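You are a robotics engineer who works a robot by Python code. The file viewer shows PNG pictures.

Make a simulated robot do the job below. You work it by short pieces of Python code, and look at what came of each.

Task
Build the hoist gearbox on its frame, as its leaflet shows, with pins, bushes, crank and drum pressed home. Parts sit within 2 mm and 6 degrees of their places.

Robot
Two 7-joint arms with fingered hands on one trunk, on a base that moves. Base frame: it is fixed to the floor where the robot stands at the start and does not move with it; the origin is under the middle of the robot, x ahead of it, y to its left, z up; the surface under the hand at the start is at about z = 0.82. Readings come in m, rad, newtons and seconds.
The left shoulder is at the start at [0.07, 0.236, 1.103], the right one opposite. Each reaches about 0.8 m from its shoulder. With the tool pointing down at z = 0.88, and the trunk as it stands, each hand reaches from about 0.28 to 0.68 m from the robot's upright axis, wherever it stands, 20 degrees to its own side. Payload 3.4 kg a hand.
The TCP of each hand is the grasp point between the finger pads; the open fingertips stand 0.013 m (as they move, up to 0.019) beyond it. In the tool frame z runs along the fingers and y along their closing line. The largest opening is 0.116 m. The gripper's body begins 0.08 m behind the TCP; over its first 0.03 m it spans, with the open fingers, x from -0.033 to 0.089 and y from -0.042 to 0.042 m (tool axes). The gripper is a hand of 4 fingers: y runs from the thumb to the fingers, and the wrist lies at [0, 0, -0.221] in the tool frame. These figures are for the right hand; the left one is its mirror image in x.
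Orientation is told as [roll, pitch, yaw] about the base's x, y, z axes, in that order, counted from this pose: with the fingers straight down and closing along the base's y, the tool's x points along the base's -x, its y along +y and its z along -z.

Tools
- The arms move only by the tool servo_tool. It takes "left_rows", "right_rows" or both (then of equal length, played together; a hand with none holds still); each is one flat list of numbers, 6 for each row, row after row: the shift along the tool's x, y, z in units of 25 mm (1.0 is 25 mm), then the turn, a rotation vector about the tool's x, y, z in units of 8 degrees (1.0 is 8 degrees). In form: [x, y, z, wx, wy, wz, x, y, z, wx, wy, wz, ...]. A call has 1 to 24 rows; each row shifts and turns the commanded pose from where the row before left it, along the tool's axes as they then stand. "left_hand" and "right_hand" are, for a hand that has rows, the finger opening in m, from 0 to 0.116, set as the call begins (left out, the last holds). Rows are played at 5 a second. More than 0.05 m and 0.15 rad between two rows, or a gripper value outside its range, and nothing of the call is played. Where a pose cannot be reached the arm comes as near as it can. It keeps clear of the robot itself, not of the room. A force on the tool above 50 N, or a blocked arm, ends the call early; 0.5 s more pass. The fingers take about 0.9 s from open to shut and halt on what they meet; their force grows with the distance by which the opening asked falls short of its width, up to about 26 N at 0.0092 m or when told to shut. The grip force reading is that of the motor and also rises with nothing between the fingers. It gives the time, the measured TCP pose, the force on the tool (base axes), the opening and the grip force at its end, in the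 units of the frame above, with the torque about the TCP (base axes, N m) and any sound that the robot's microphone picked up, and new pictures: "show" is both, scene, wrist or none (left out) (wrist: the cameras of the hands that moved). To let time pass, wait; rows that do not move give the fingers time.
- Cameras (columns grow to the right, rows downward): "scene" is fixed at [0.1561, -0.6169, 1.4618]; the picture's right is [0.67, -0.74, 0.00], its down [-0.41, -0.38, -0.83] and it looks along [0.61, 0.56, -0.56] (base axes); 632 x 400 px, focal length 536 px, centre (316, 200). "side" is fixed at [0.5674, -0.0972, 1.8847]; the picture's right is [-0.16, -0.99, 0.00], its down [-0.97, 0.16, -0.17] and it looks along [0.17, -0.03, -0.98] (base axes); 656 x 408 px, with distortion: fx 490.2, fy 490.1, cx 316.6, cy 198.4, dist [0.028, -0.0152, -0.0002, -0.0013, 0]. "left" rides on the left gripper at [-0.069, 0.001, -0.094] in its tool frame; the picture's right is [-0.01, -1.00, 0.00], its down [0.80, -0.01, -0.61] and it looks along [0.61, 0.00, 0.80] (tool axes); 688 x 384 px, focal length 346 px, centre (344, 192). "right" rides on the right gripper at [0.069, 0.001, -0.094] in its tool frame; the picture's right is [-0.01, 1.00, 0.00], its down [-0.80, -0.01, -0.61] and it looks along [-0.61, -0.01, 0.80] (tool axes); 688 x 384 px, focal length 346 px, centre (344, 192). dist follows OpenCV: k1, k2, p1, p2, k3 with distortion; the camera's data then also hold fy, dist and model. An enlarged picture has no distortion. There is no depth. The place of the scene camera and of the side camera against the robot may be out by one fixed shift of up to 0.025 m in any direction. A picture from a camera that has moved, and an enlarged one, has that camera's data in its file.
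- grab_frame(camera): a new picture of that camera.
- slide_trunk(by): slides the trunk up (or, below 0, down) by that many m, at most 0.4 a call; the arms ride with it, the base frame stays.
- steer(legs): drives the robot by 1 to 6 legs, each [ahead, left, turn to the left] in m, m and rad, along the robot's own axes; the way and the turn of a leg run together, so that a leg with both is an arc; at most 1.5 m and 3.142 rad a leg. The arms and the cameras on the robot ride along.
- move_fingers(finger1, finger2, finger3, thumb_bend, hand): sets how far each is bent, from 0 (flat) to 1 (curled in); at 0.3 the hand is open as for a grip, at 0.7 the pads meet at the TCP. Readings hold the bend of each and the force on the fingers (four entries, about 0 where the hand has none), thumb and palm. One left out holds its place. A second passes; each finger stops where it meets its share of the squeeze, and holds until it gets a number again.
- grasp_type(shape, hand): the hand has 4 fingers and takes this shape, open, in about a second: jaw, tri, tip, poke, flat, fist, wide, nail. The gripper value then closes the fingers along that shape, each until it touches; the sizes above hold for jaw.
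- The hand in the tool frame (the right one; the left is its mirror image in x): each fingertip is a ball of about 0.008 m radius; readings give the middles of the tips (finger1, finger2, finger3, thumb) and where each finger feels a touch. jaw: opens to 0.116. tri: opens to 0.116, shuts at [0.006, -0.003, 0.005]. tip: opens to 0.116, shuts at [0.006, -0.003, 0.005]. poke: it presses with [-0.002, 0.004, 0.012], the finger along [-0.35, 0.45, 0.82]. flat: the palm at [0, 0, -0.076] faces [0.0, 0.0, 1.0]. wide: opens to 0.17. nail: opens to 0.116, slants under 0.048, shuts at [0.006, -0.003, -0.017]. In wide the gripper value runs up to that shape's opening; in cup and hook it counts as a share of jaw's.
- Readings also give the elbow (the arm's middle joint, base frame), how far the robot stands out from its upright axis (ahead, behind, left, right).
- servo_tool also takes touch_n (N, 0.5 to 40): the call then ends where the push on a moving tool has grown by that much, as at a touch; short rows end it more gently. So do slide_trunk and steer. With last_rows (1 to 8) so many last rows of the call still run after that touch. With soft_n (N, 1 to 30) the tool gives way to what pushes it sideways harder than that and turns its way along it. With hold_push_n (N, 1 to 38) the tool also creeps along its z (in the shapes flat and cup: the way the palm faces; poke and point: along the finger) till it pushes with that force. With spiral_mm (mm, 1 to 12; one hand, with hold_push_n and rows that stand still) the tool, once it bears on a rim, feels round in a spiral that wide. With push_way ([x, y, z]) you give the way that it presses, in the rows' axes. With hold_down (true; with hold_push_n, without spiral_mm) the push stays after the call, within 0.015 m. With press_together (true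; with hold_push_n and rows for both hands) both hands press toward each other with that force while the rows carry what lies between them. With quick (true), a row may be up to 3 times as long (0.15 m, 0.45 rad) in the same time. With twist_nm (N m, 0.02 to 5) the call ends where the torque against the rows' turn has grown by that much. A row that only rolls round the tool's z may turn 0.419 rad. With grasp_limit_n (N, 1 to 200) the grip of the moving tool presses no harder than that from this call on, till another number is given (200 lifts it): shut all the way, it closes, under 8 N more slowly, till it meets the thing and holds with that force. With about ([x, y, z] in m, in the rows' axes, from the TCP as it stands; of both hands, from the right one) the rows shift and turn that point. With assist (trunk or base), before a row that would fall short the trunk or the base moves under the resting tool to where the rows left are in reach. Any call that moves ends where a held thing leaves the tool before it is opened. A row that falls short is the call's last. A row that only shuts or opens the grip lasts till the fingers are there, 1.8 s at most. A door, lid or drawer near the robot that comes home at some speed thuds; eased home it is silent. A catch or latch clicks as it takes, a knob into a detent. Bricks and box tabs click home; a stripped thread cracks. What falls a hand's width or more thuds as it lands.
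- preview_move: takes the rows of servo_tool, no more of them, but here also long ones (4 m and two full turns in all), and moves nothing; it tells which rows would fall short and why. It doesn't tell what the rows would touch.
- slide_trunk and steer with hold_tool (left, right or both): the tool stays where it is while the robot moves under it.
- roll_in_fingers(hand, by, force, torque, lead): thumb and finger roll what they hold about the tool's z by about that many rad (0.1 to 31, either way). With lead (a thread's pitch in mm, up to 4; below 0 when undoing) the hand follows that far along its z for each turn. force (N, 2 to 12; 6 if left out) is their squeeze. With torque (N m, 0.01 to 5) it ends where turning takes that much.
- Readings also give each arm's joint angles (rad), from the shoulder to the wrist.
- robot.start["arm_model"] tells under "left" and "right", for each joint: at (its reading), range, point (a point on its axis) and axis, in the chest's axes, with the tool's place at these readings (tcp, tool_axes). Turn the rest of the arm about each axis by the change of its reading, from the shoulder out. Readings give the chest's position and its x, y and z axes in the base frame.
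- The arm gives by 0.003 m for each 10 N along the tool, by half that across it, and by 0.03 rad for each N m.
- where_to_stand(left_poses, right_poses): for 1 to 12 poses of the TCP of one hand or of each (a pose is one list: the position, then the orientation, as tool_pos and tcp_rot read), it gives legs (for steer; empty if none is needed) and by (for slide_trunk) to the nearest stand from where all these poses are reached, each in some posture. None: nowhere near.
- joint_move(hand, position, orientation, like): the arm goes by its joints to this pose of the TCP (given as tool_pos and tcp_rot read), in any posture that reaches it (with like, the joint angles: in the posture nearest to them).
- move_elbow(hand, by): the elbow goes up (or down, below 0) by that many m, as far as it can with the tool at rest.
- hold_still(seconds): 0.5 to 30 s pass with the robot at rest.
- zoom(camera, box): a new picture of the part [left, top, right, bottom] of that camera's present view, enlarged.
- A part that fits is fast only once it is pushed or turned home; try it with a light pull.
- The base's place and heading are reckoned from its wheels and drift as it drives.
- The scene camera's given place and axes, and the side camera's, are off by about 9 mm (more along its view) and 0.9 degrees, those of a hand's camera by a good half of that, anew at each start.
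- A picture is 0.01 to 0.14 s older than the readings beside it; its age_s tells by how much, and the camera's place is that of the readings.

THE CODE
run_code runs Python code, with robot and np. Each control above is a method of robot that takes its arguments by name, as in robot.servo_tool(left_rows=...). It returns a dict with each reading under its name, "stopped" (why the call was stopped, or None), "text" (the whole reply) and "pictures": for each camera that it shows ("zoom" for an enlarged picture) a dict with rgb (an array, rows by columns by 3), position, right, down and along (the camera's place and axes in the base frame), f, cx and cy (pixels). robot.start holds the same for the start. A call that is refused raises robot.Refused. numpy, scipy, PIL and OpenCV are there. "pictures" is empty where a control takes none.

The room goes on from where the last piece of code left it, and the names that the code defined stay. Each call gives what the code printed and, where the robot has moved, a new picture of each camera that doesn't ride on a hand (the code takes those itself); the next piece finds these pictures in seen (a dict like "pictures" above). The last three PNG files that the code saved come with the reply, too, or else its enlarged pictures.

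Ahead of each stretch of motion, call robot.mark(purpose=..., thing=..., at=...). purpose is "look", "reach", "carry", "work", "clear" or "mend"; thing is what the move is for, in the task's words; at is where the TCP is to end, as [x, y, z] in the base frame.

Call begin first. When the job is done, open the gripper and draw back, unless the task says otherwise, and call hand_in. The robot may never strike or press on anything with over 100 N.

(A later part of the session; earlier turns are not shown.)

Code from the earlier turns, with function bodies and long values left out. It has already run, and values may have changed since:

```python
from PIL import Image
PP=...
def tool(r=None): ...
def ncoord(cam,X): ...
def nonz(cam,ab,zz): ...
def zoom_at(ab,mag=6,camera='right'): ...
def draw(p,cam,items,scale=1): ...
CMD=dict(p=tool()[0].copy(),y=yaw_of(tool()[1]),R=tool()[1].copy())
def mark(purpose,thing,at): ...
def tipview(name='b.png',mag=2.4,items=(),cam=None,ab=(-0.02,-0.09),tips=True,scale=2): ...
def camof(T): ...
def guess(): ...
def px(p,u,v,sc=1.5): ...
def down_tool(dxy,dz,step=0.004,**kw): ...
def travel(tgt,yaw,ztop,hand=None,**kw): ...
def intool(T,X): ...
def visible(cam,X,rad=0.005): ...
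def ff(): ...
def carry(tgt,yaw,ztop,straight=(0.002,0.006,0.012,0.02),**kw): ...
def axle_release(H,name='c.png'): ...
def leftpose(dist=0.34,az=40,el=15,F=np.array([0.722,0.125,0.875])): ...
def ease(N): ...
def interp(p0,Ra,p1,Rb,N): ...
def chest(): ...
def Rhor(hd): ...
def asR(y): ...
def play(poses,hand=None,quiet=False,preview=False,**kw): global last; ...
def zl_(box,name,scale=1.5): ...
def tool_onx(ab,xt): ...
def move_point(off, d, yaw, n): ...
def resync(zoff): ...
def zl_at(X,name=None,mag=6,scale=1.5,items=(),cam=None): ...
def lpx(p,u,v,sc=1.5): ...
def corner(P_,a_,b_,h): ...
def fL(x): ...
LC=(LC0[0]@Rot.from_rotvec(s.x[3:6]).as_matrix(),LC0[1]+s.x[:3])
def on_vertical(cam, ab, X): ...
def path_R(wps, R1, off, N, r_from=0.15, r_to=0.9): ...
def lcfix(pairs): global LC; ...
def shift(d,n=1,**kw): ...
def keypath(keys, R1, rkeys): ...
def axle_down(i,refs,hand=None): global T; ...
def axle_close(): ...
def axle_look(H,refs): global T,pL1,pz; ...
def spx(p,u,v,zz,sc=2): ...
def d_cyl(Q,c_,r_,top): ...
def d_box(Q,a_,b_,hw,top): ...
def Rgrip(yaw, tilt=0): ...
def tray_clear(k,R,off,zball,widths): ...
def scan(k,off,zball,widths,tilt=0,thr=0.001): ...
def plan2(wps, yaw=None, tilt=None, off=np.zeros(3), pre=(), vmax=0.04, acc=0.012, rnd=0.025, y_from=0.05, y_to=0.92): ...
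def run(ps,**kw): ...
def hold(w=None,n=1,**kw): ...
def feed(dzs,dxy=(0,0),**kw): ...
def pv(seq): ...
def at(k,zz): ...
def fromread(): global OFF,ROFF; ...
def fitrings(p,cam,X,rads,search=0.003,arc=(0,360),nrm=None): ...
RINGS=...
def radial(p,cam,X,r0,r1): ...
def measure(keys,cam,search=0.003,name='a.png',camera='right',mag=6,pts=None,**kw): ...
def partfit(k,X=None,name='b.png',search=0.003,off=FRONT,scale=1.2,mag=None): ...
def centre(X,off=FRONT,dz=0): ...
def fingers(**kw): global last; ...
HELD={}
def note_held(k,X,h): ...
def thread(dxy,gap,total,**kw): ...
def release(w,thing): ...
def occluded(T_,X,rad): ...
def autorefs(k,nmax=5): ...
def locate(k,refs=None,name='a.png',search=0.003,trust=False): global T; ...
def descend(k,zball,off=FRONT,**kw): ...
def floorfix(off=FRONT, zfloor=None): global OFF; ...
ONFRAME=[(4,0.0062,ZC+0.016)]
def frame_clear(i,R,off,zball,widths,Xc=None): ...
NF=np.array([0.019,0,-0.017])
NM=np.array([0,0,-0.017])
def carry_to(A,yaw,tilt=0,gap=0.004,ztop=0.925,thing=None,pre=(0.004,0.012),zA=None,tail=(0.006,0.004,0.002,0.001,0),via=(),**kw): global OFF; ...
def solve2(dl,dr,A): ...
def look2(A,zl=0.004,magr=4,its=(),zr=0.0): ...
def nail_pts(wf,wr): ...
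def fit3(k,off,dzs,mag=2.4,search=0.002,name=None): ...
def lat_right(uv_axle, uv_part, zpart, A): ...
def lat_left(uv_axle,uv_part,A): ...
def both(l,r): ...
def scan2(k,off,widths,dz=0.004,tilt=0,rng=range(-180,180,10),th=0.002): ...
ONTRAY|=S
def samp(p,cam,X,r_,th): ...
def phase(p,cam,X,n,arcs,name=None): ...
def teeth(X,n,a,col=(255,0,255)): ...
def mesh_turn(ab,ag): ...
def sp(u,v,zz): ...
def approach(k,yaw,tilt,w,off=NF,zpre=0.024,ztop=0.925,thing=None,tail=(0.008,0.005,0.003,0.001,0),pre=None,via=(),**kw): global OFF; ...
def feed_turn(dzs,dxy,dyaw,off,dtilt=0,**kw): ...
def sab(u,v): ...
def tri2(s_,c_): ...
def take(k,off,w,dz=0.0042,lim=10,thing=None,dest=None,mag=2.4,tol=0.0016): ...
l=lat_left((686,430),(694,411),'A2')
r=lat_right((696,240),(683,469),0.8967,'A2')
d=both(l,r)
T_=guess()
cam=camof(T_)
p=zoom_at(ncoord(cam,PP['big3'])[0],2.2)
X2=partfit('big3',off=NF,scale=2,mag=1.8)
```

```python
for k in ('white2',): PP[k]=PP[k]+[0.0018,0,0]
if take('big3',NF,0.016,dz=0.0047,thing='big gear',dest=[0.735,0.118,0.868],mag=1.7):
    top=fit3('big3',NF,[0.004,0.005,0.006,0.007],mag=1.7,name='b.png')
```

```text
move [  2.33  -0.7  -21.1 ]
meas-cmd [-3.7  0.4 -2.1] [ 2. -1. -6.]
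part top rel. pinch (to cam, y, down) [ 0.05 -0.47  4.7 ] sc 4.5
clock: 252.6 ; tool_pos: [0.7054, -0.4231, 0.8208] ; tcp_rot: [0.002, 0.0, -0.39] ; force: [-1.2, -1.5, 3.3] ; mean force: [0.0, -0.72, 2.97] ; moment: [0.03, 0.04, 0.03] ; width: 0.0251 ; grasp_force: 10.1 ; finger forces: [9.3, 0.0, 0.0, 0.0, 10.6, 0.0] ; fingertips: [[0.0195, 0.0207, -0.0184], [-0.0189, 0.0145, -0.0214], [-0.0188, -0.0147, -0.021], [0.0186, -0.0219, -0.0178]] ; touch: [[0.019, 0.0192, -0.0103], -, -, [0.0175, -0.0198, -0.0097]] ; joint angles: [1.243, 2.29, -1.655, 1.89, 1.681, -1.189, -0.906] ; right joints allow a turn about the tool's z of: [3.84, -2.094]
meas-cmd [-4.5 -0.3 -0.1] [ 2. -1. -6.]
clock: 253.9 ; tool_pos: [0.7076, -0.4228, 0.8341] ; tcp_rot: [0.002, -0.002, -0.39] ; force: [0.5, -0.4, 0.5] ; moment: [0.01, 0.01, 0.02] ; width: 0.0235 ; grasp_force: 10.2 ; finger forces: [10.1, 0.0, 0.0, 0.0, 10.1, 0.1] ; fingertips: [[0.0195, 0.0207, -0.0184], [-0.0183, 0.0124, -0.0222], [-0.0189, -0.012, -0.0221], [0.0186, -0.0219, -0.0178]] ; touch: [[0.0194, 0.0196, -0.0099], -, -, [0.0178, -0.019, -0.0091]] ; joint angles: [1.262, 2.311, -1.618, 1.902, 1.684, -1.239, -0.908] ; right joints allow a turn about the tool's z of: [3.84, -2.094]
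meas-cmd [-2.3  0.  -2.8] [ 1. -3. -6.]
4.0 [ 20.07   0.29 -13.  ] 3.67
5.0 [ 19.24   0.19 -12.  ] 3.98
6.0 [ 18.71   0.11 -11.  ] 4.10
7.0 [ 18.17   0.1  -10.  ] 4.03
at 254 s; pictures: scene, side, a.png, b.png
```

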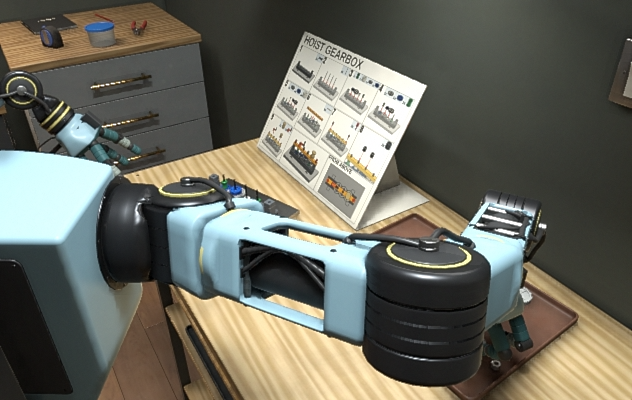

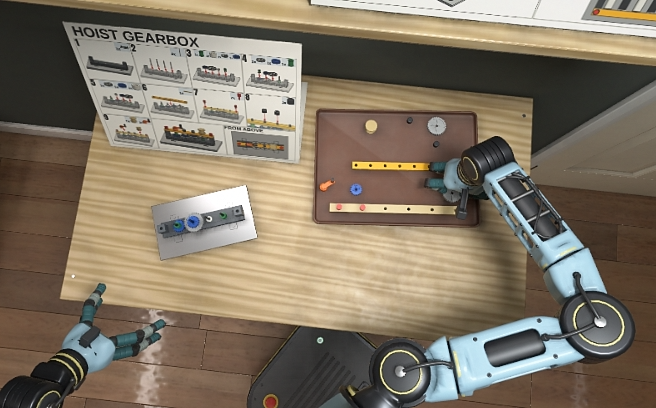

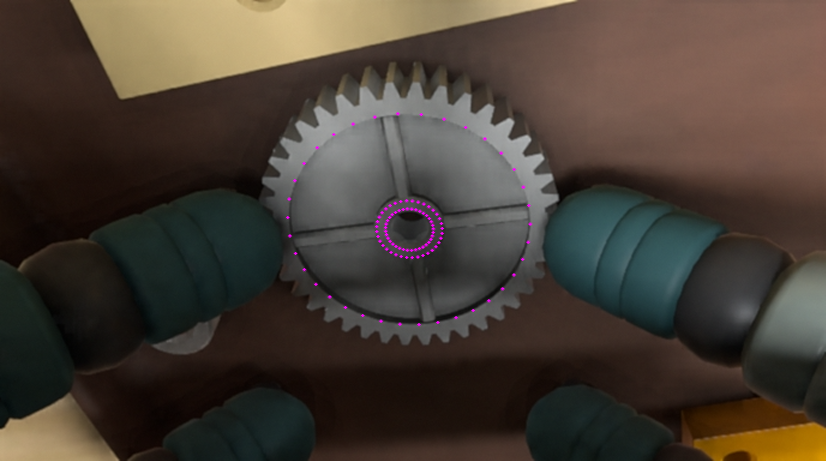

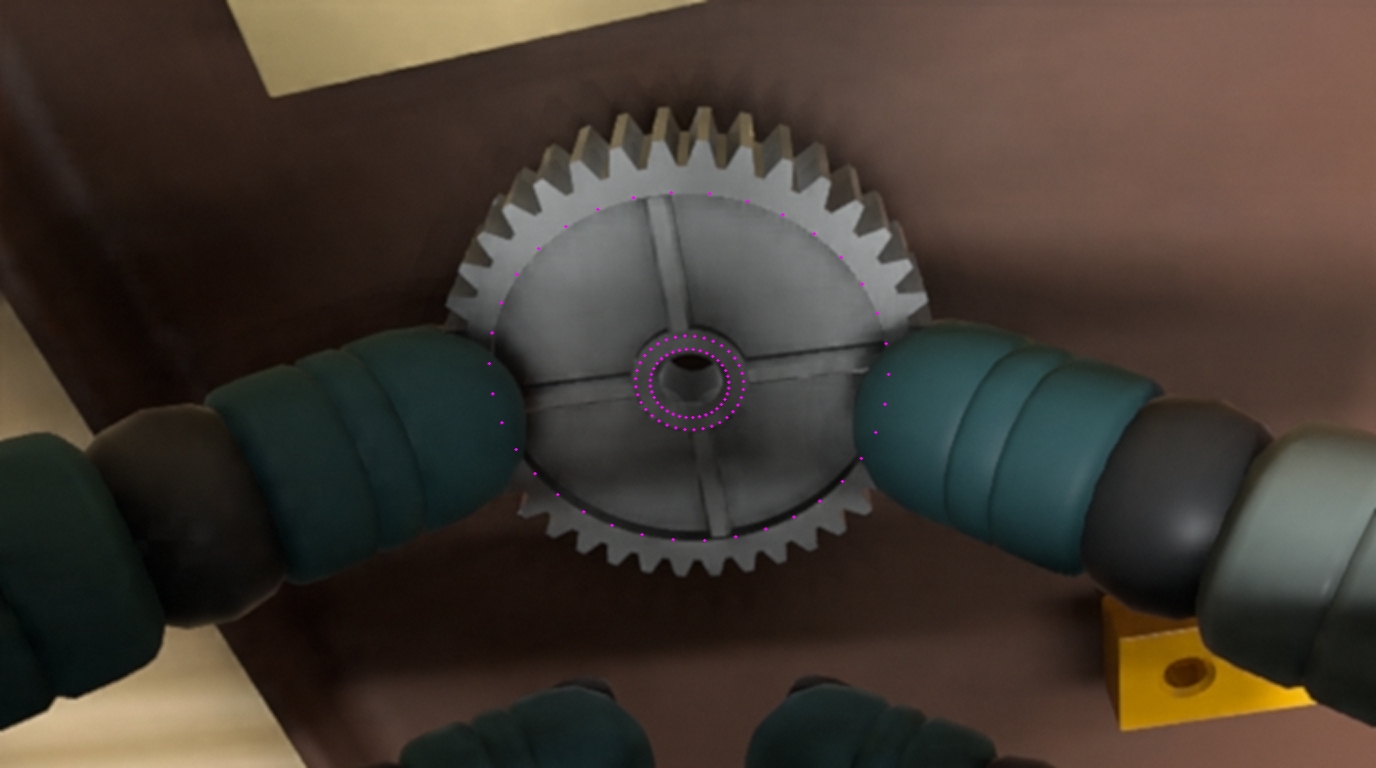

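```python
ONTRAY.discard('big3'); HELD.update(k='big3',top=np.array([0.0188,0.0001,-0.011]),h=0.008)
def phases(Ab,zb):
    T_=guess(); cam=camof(T_); Xg=T_[0]+T_[1]@HELD['top']; pg=zoom_at(ncoord(cam,Xg)[0],1.9); y=CMD['y']
    Xg,_=fitrings(pg,cam,Xg,RINGS['big'],0.002)
    ag=phase(pg,cam,Xg,40,[(y-27,y+27),(y+153,y+207)])
    Xb=at(Ab,zb); pb=zl_at(Xb); ab=phase(pb,LC,Xb,24,[(100,190),(-80,10)])
    Image.fromarray(draw(pb,LC,teeth(Xb,24,ab),2)[::-1,::-1]).save('c.png'); return ab,ag-y
ab,agr=phases('A2',0.8637)
yw=40+mesh_turn(ab,agr+40); print('yaw',yw)
OFFF=np.array([0.0018,0.0,-0.0022])
carry_to('A3',yw,gap=0.0045,thing='big gear',pre=(0.005,))
look2('A3',magr=1.7,zl=0.004)
```

```text
tooth at -0.22 deg (mod 9) amp 34.7
tooth at 7.50 deg (mod 15) amp 11.7
yaw 36.84035771093363
25 rows
clock: 259.8 ; tool_pos: [0.7358, 0.1152, 0.8883] ; tcp_rot: [-0.001, 0.005, 0.637] ; force: [0.8, 0.9, 0.4] ; mean force: [-0.09, -0.23, -0.64] ; moment: [-0.01, 0.02, 0.04] ; width: 0.023 ; grasp_force: 9.5 ; finger forces: [9.1, 0.1, 0.0, 0.0, 9.0, 0.0] ; fingertips: [[0.0195, 0.0207, -0.0184], [-0.0183, 0.0124, -0.0222], [-0.0189, -0.012, -0.0221], [0.0186, -0.0219, -0.0178]] ; touch: [[0.018, 0.0203, -0.0089], -, -, [0.0173, -0.0189, -0.0093]] ; joint angles: [1.342, 0.703, -1.22, 1.484, 1.377, -1.751, -0.771] ; right joints allow a turn about the tool's z of: [3.84, -2.094]
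meas-cmd [-0.4 -1.2 -2.4] [-4.  3. -6.]
OFF [ 0.58 -0.45 -2.33]
at 260 s; pictures: scene, side, c.png, a.png, b.png
```

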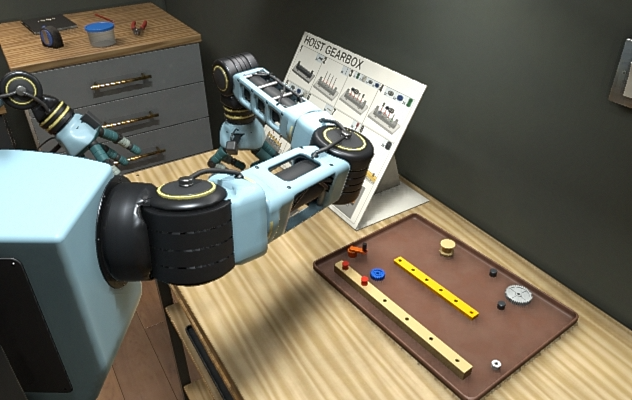

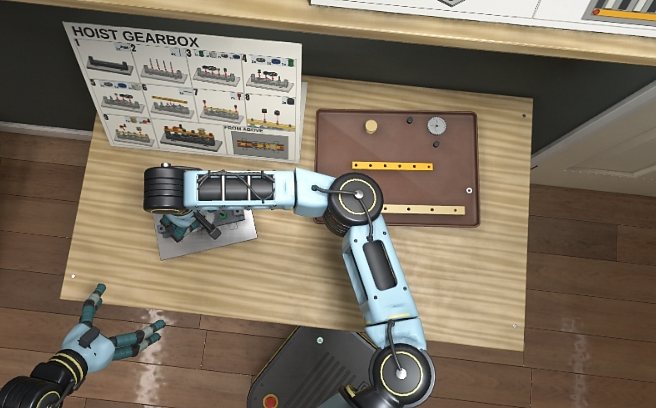

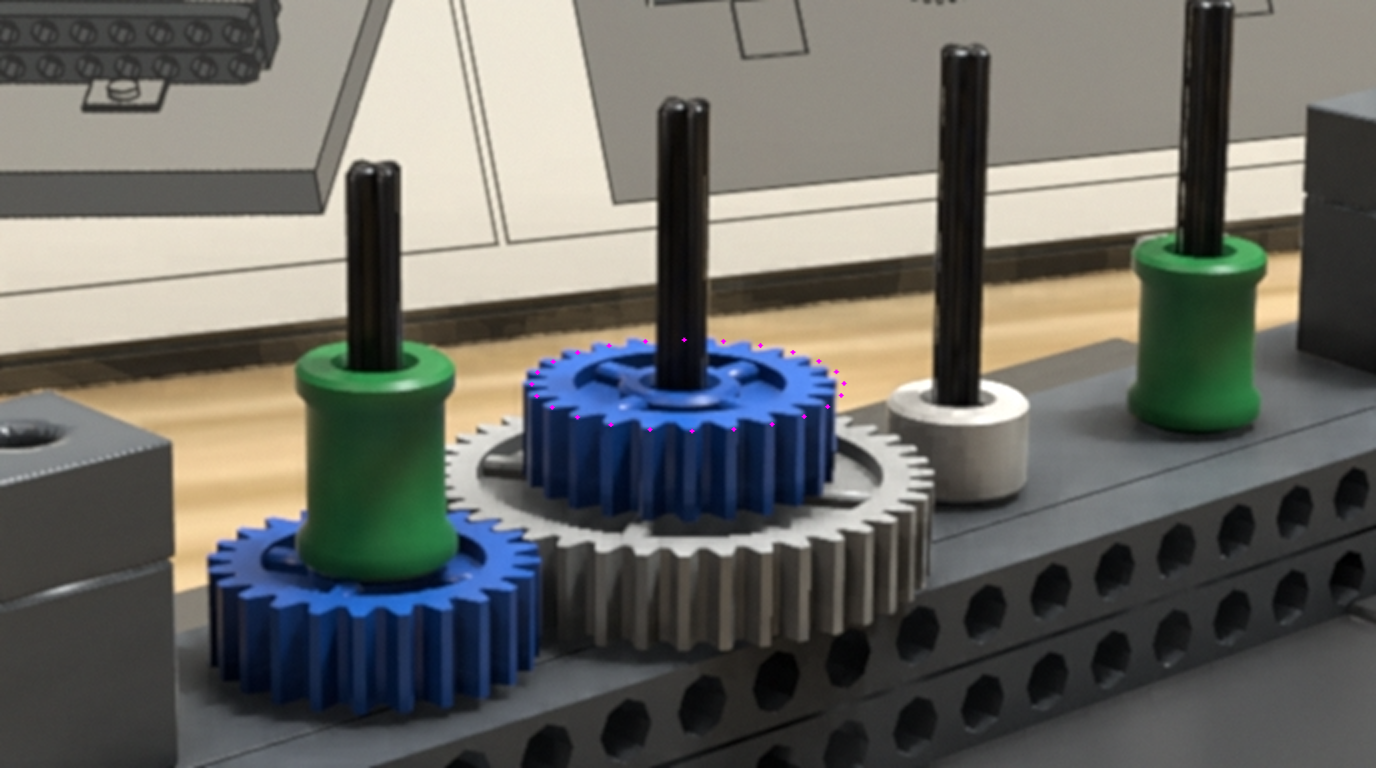

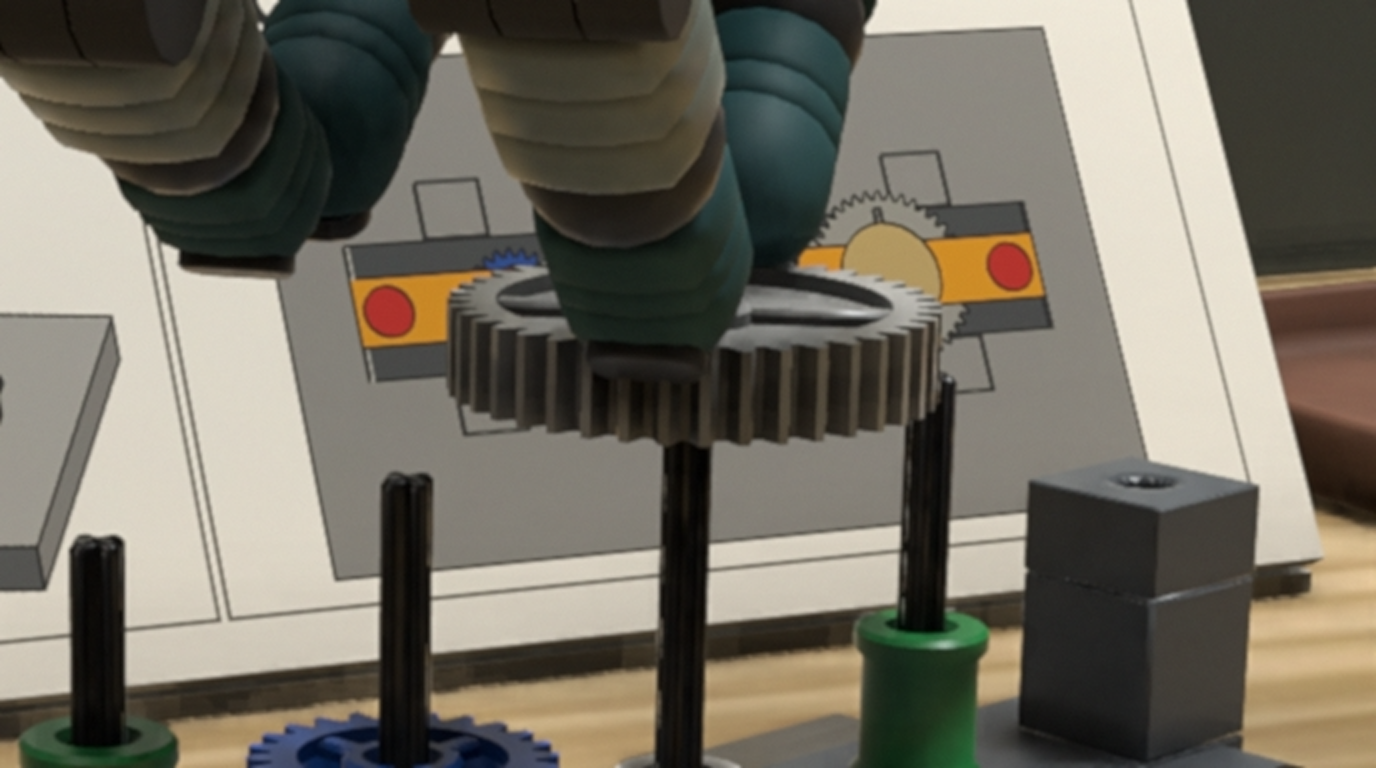

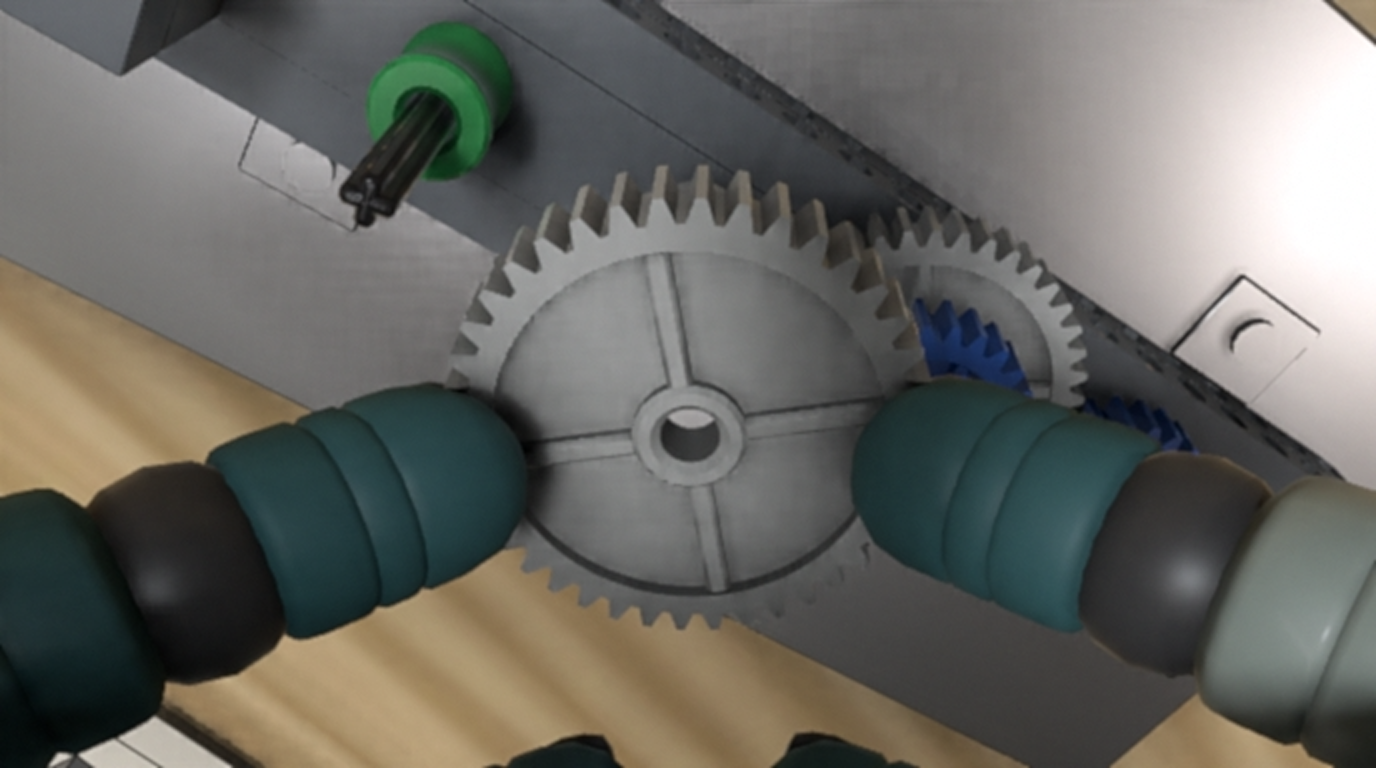

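```python
l=lat_left((687.5,430),(693,392),'A3')
T_=guess(); cam=camof(T_)
Xg=nonz(cam,px(look2.r,689.5,434,2),(T_[0]+T_[1]@HELD['top'])[2]); print('gear top z',Xg[2])
Xgr,sc=fitrings(look2.r,cam,at('A4',0.8637),RINGS['green'],0.003); print('green',(Xgr-at('A4',0.8637))*1e3,sc)
Xt=nonz(cam,px(look2.r,367,195,2),0.887); print('tip',(Xt-PP['A4'])*1e3)
Xb,sc=fitrings(look2.r,cam,at('A2',0.8557),(0.0169,),0.003); print('big',(Xb-at('A2',0.8557))*1e3,sc)
for e in (Xgr-at('A4',0.8637),Xt-PP['A4']):
    v=(PP['A3']+e-Xg)[:2]; u2=CMD['R'][:2,1]; print('direct',(v*1e3).round(2)); d=both(l,(u2,v@u2*1e3))
Image.fromarray(draw(look2.r,cam,[(Xgr,0.00565,(255,0,255)),(Xt,0.0024,(255,0,255)),(Xb,0.0169,(255,0,255))],2)).save('b.png')
```

```text
left: axle z 0.8869 side 0.10 ; part z 0.8903 side 0.50 ; gap 3.35
gear top z 0.8994604232766228
green [-0.20115255  0.10672067  0.        ] 5.089306954141748
tip [-0.46665465 -0.21039916  0.        ]
big [0.43521675 0.27617894 0.        ] 3.1858322390443976
direct [1.57 0.54]
want left -0.40 right -0.51
dxy [ 0.7  -0.11]
direct [1.31 0.23]
want left -0.40 right -0.60
dxy [ 0.77 -0.18]
at 260 s; pictures: b.png
```

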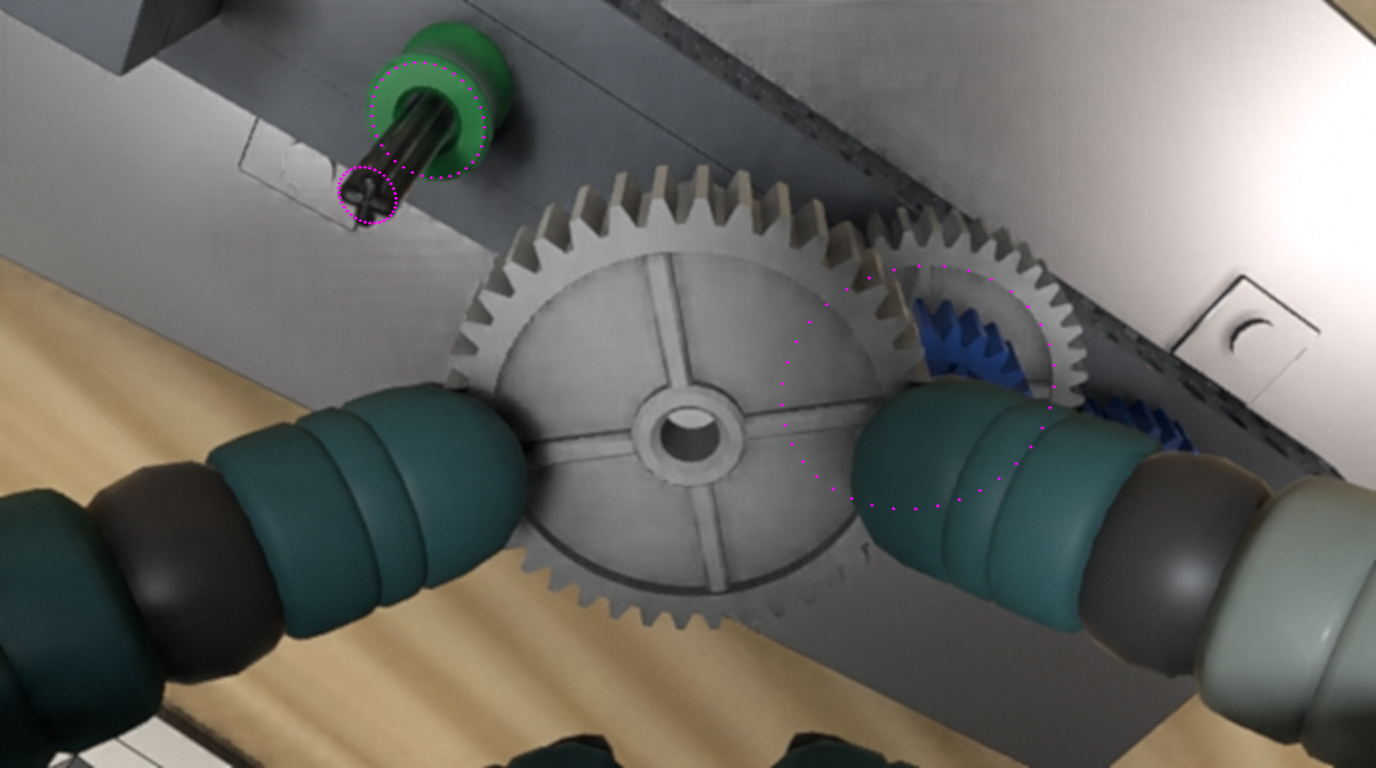

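```python
feed_turn([0.001,0.001]+[0.0008]*5+[0.002,0.004]+[0.005]*3+[0.003,0.0006],np.array([0.00085,-0.00005]),-0.8,HELD['top'],touch_n=3)
look2('A3',zl=-0.02,magr=1.6,zr=-0.02)
```

```text
clock: 263.1 ; tool_pos: [0.7362, 0.115, 0.8566] ; tcp_rot: [0.0, 0.003, 0.629] ; force: [-0.4, 0.7, -0.3] ; moment: [0.01, -0.03, -0.01] ; width: 0.023 ; grasp_force: 10.3 ; finger forces: [9.0, 0.0, 0.1, 0.0, 8.9, 0.1] ; fingertips: [[0.0195, 0.0207, -0.0184], [-0.0183, 0.0124, -0.0222], [-0.0189, -0.012, -0.0221], [0.0186, -0.0219, -0.0178]] ; touch: [[0.0177, 0.0198, -0.0094], -, -, [0.018, -0.0192, -0.0093]] ; joint angles: [1.29, 0.705, -1.237, 1.473, 1.344, -1.695, -0.773] ; right joints allow a turn about the tool's z of: [3.84, -2.094]
meas-cmd [-1.  -1.1 -3.5] [-2.  2. -0.]
at 263 s; pictures: scene, side, a.png, b.png
```

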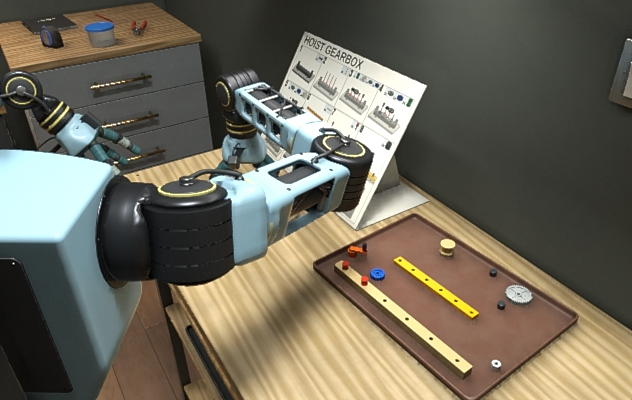

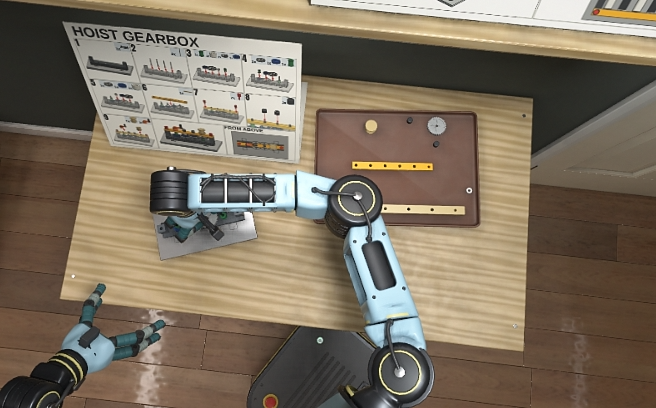

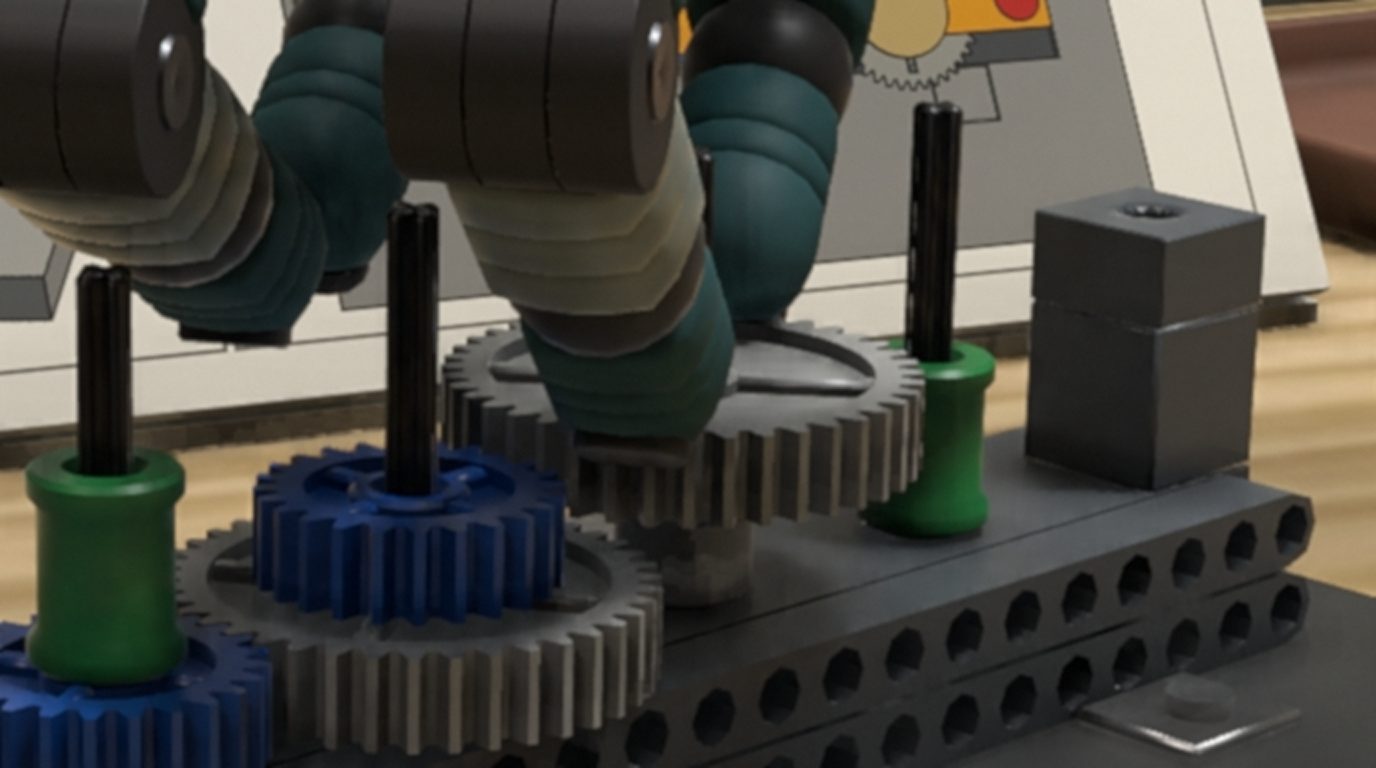

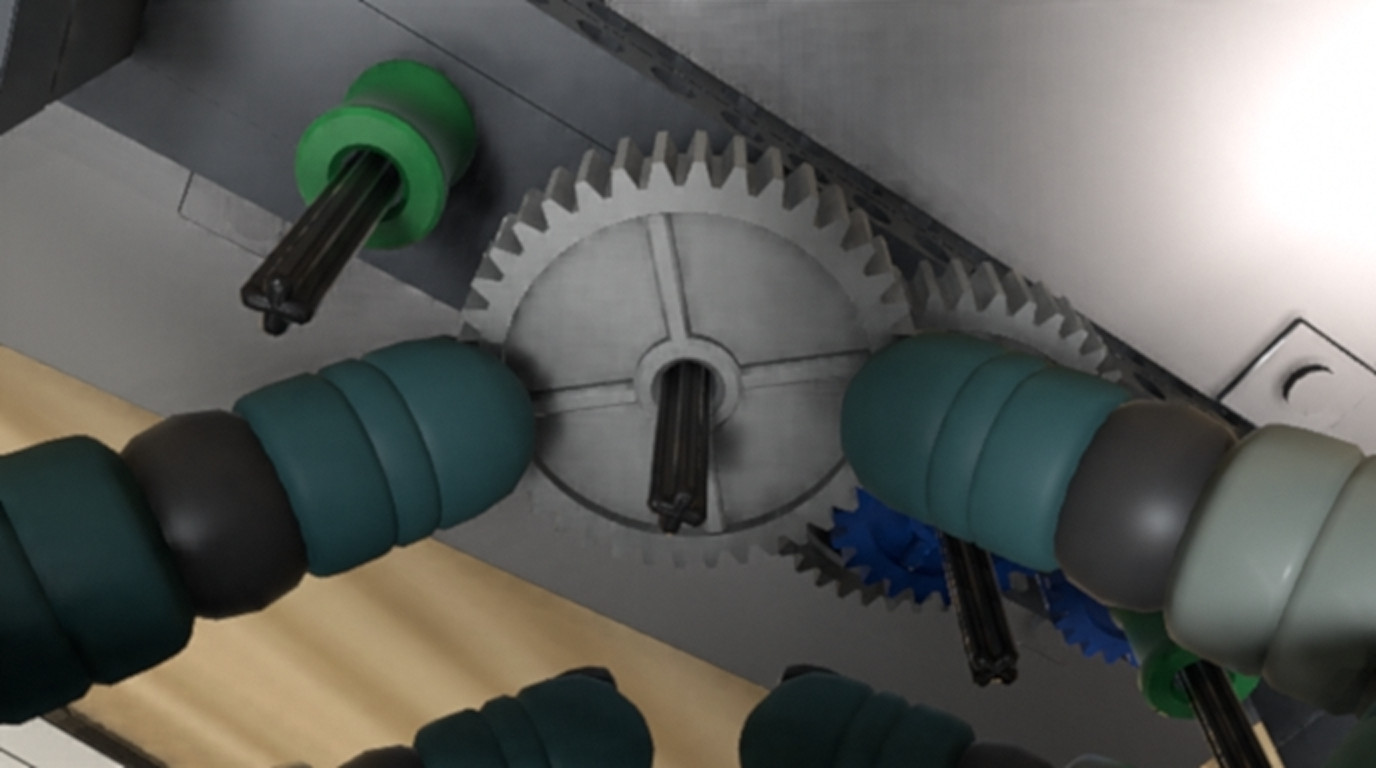

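```python
mark('clear','big gear',CMD['p']+[0,0,0.05]); hold(0.037,n=1,grasp_limit_n=10,quiet=True)
ONFRAME.append((3,0.021,0.8637))
scan2('white2',NF,[(0.011,0.011),(0.002,-0.005)],th=0.001,dz=0.0045)
for tl in (0,8,12,16): print(tl); scan2('blue1',NF,[(0.021,0.021),(0.013,0.000)],th=0.0,dz=0.0045,tilt=tl,rng=range(-70,80,3))
scan2('big2',NF,[(0.037,0.037),(0.028,0.008)],th=-0.003,dz=0.0047,rng=range(140,200,3))
scan2('big2',NM,[(0.024,0.024),(0.017,0.017)],rng=range(-90,90,3),th=-0.002,dz=0.0047)
```

```text
meas-cmd [-0.9 -1.2 -3.5] [-2.  2. -0.]
white2 -110:3.3(rim1) -100:5.1(rim1) -90:2.3(rim1) 60:2.6(rim1) 70:4.3(rack) 80:2.9(rack)
0
blue1 
8
blue1 -58:1.0(pin2) -55:2.6(beam) -52:2.3(beam) -49:0.5(knob) -13:0.1(knob) -10:2.2(beam) -7:1.0(knob)
12
blue1 -55:1.8(pin2) -52:1.6(knob) -13:1.6(knob) -10:3.0(knob) -7:1.0(knob)
16
blue1 -55:0.7(pin2) -52:0.1(knob) -16:0.4(knob) -13:3.0(knob) -10:3.0(knob) -7:1.5(knob)
big2 167:-2.2(bushA)
big2 -18:-1.8(rim0) -15:-0.8(rim0) -12:0.2(rim0) -9:-0.5(rim0) -6:-1.4(rim0)
at 264 s; pictures: scene, side
```

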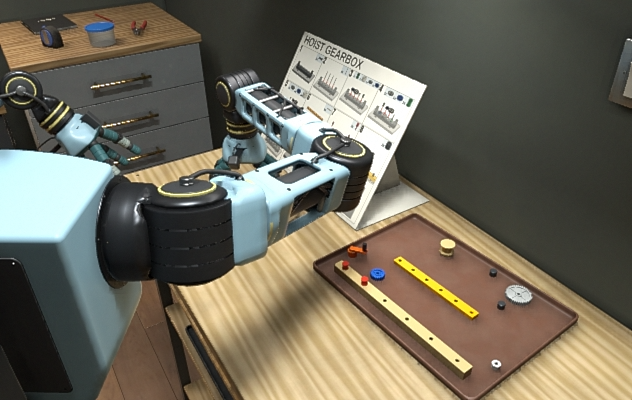

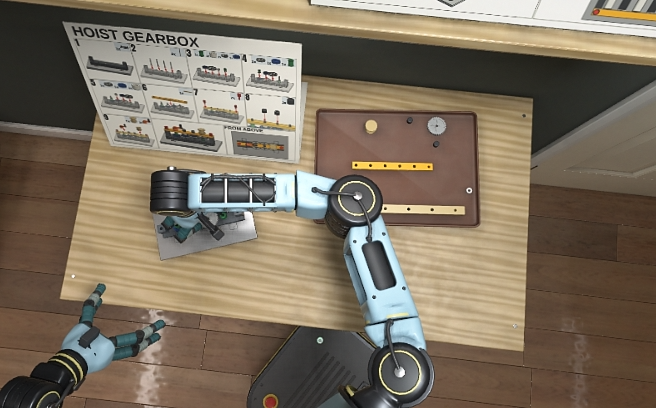

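```python
OFFT=np.array([-0.0030,-0.0005,-0.002])
approach('white2',72,0,0.0108,NF,thing='white spacer',zpre=0.024)
zl_at(at('A3',0.866),'c.png',4,2)
X2=partfit('white2',off=NF,scale=1.2,mag=3.5,name='a.png')
tipview('b.png',mag=1,cam=camof(guess()),ab=(0,0),tips=False,items=[(PP['b6'],0.0033,(255,0,255)),(PP['white2'],0.0062,(255,0,255)),(at('co4',0.839),0.0033,(255,0,255)),(at('co3',0.839),0.0033,(255,0,255))]);
```

```text
27 rows
meas-cmd [-1.4 -0.9 -2.2] [-0.  4. -0.]
meas-cmd [-2.6 -0.3 -2.8] [-4.  3. -3.]
OFF [-2.48 -0.02 -2.56] [1.227, 2.353, -1.618, 1.901, 1.709, -1.222, -2.601]
part top rel. pinch (to cam, y, down) [ 0.37  0.34 23.54] sc 4.7
at 271 s; pictures: scene, side, c.png, a.png, b.png
```

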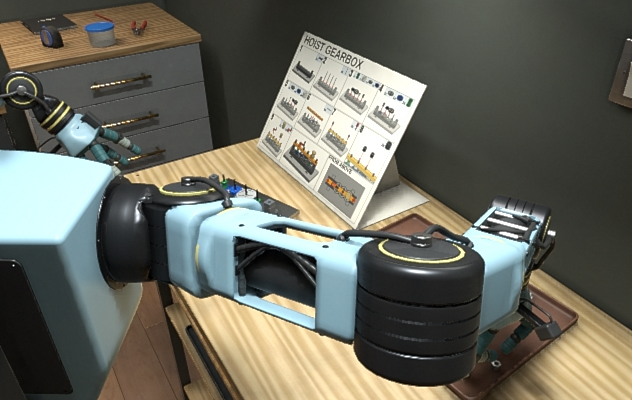

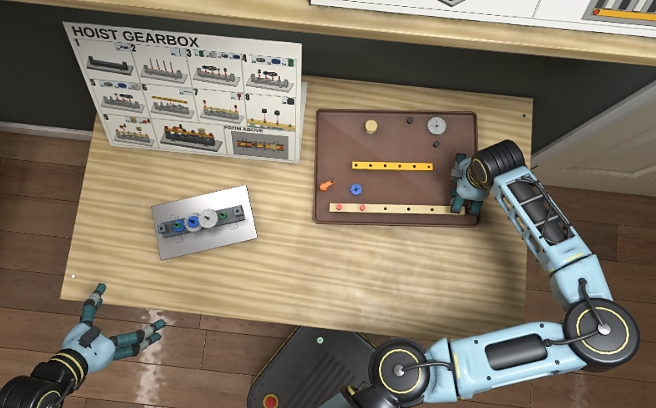

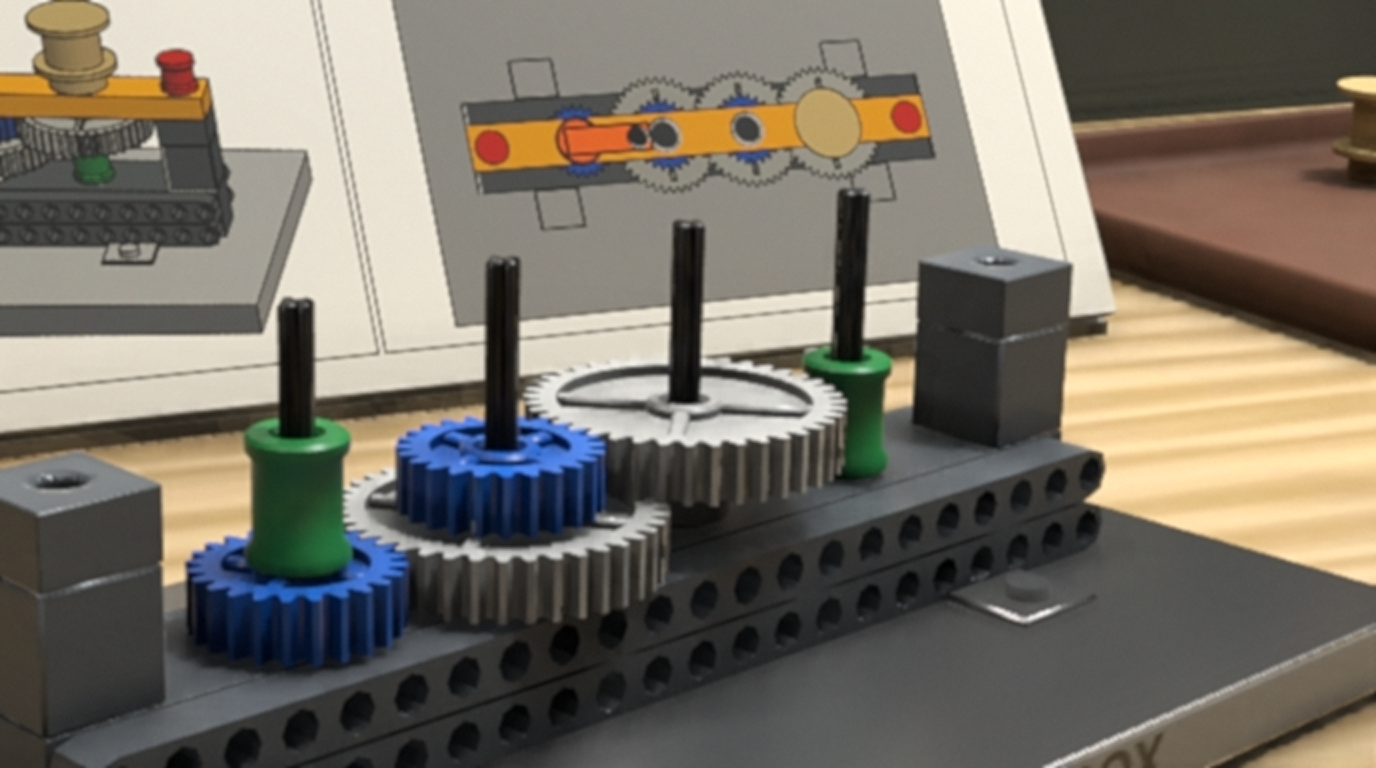

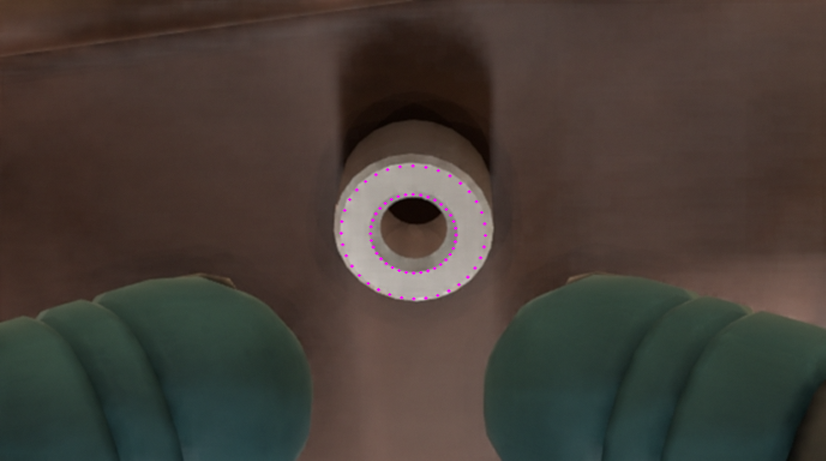

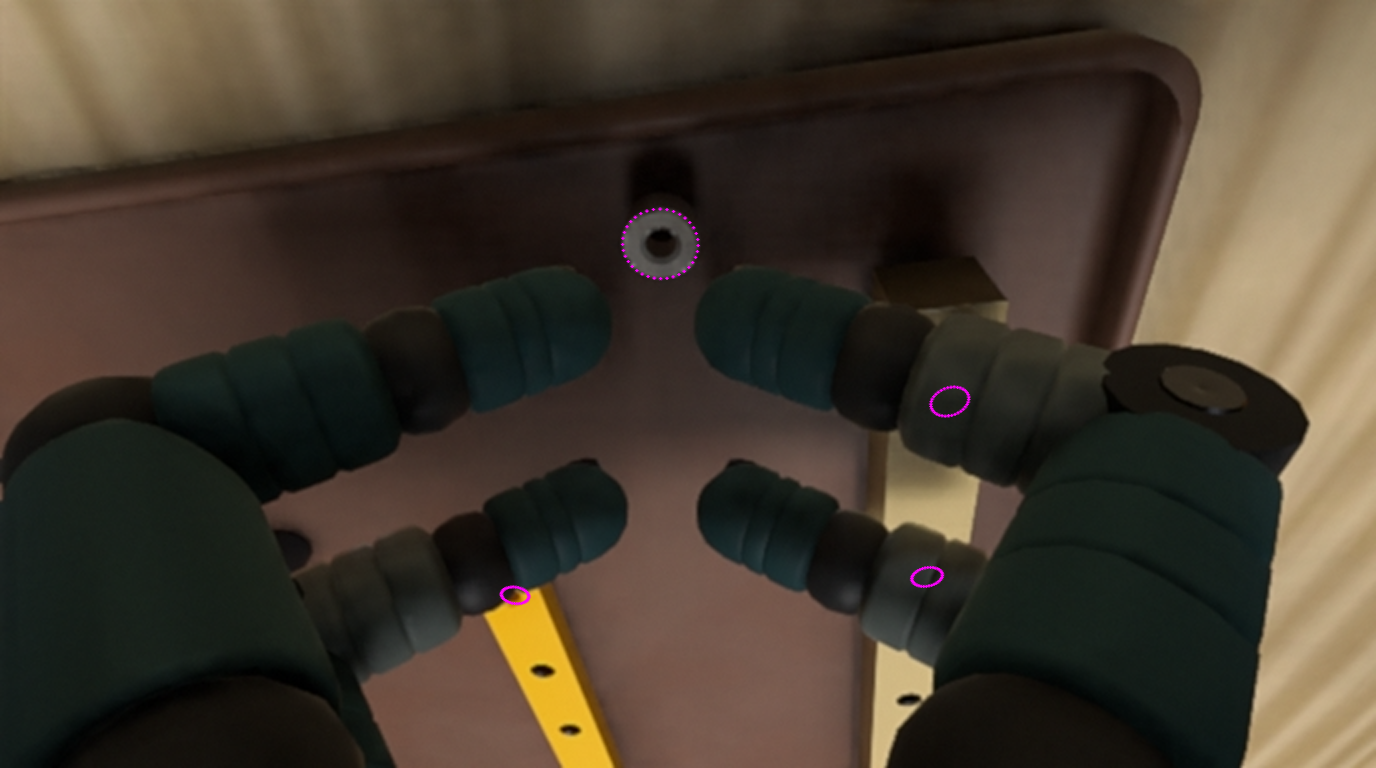

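```python
PP['white2']=X2
if take('white2',NF,0.0,dz=0.0045,thing='white spacer',dest=[0.735,0.15,0.877],mag=3.5):
    T_=guess(); tipview('b.png',mag=3.5,cam=camof(T_),ab=ncoord(camof(T_),T_[0]+T_[1]@(NF+[0,0,0.01]))[0],tips=False,items=[(T_[0]+T_[1]@(NF+[0,0,dz]),0.0062,(255,0,255)) for dz in (0.0055,0.0135)]);
```

```text
move [ -0.44  -0.25 -19.04]
meas-cmd [-2.4 -0.  -2.5] [-4.  3. -3.]
part top rel. pinch (to cam, y, down) [0.72 0.09 4.5 ] sc 5.0
clock: 274.6 ; tool_pos: [0.6954, -0.4393, 0.8198] ; tcp_rot: [0.001, 0.006, 1.255] ; force: [0.1, 0.3, 3.2] ; mean force: [-0.29, 0.16, 2.8] ; moment: [-0.05, -0.02, 0.03] ; width: 0.0017 ; grasp_force: 10.0 ; finger forces: [8.0, 0.0, 0.0, 0.0, 7.7, 0.0] ; fingertips: [[0.0194, 0.0089, -0.0182], [-0.0187, 0.0059, -0.0193], [-0.018, -0.0051, -0.0188], [0.0197, -0.0092, -0.0178]] ; touch: [[0.0207, 0.0059, -0.0097], -, -, [0.0206, -0.0055, -0.0106]] ; joint angles: [1.26, 2.328, -1.684, 1.883, 1.67, -1.189, -2.594] ; right joints allow a turn about the tool's z of: [6.283, -0.349]
meas-cmd [-3.4 -0.6 -1.3] [-5.  3. -2.]
clock: 275.9 ; tool_pos: [0.6963, -0.4392, 0.8331] ; tcp_rot: [0.002, 0.006, 1.253] ; force: [-0.7, -0.1, 0.4] ; moment: [0.01, 0.0, -0.04] ; width: 0.001 ; grasp_force: 4.4 ; finger forces: [3.1, 0.0, 0.0, 0.0, 3.3, 0.1] ; fingertips: [[0.0193, 0.0089, -0.0169], [-0.0189, 0.0058, -0.0179], [-0.0189, -0.0068, -0.0182], [0.0188, -0.0092, -0.0175]] ; touch: [[0.0206, 0.0057, -0.0088], -, -, [0.0193, -0.0052, -0.0087]] ; joint angles: [1.255, 2.349, -1.641, 1.897, 1.689, -1.223, -2.599] ; right joints allow a turn about the tool's z of: [6.283, -0.349]
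meas-cmd [-2.5 -0.5 -4. ] [-5.  4. -4.]
at 276 s; pictures: scene, side, a.png, b.png
```

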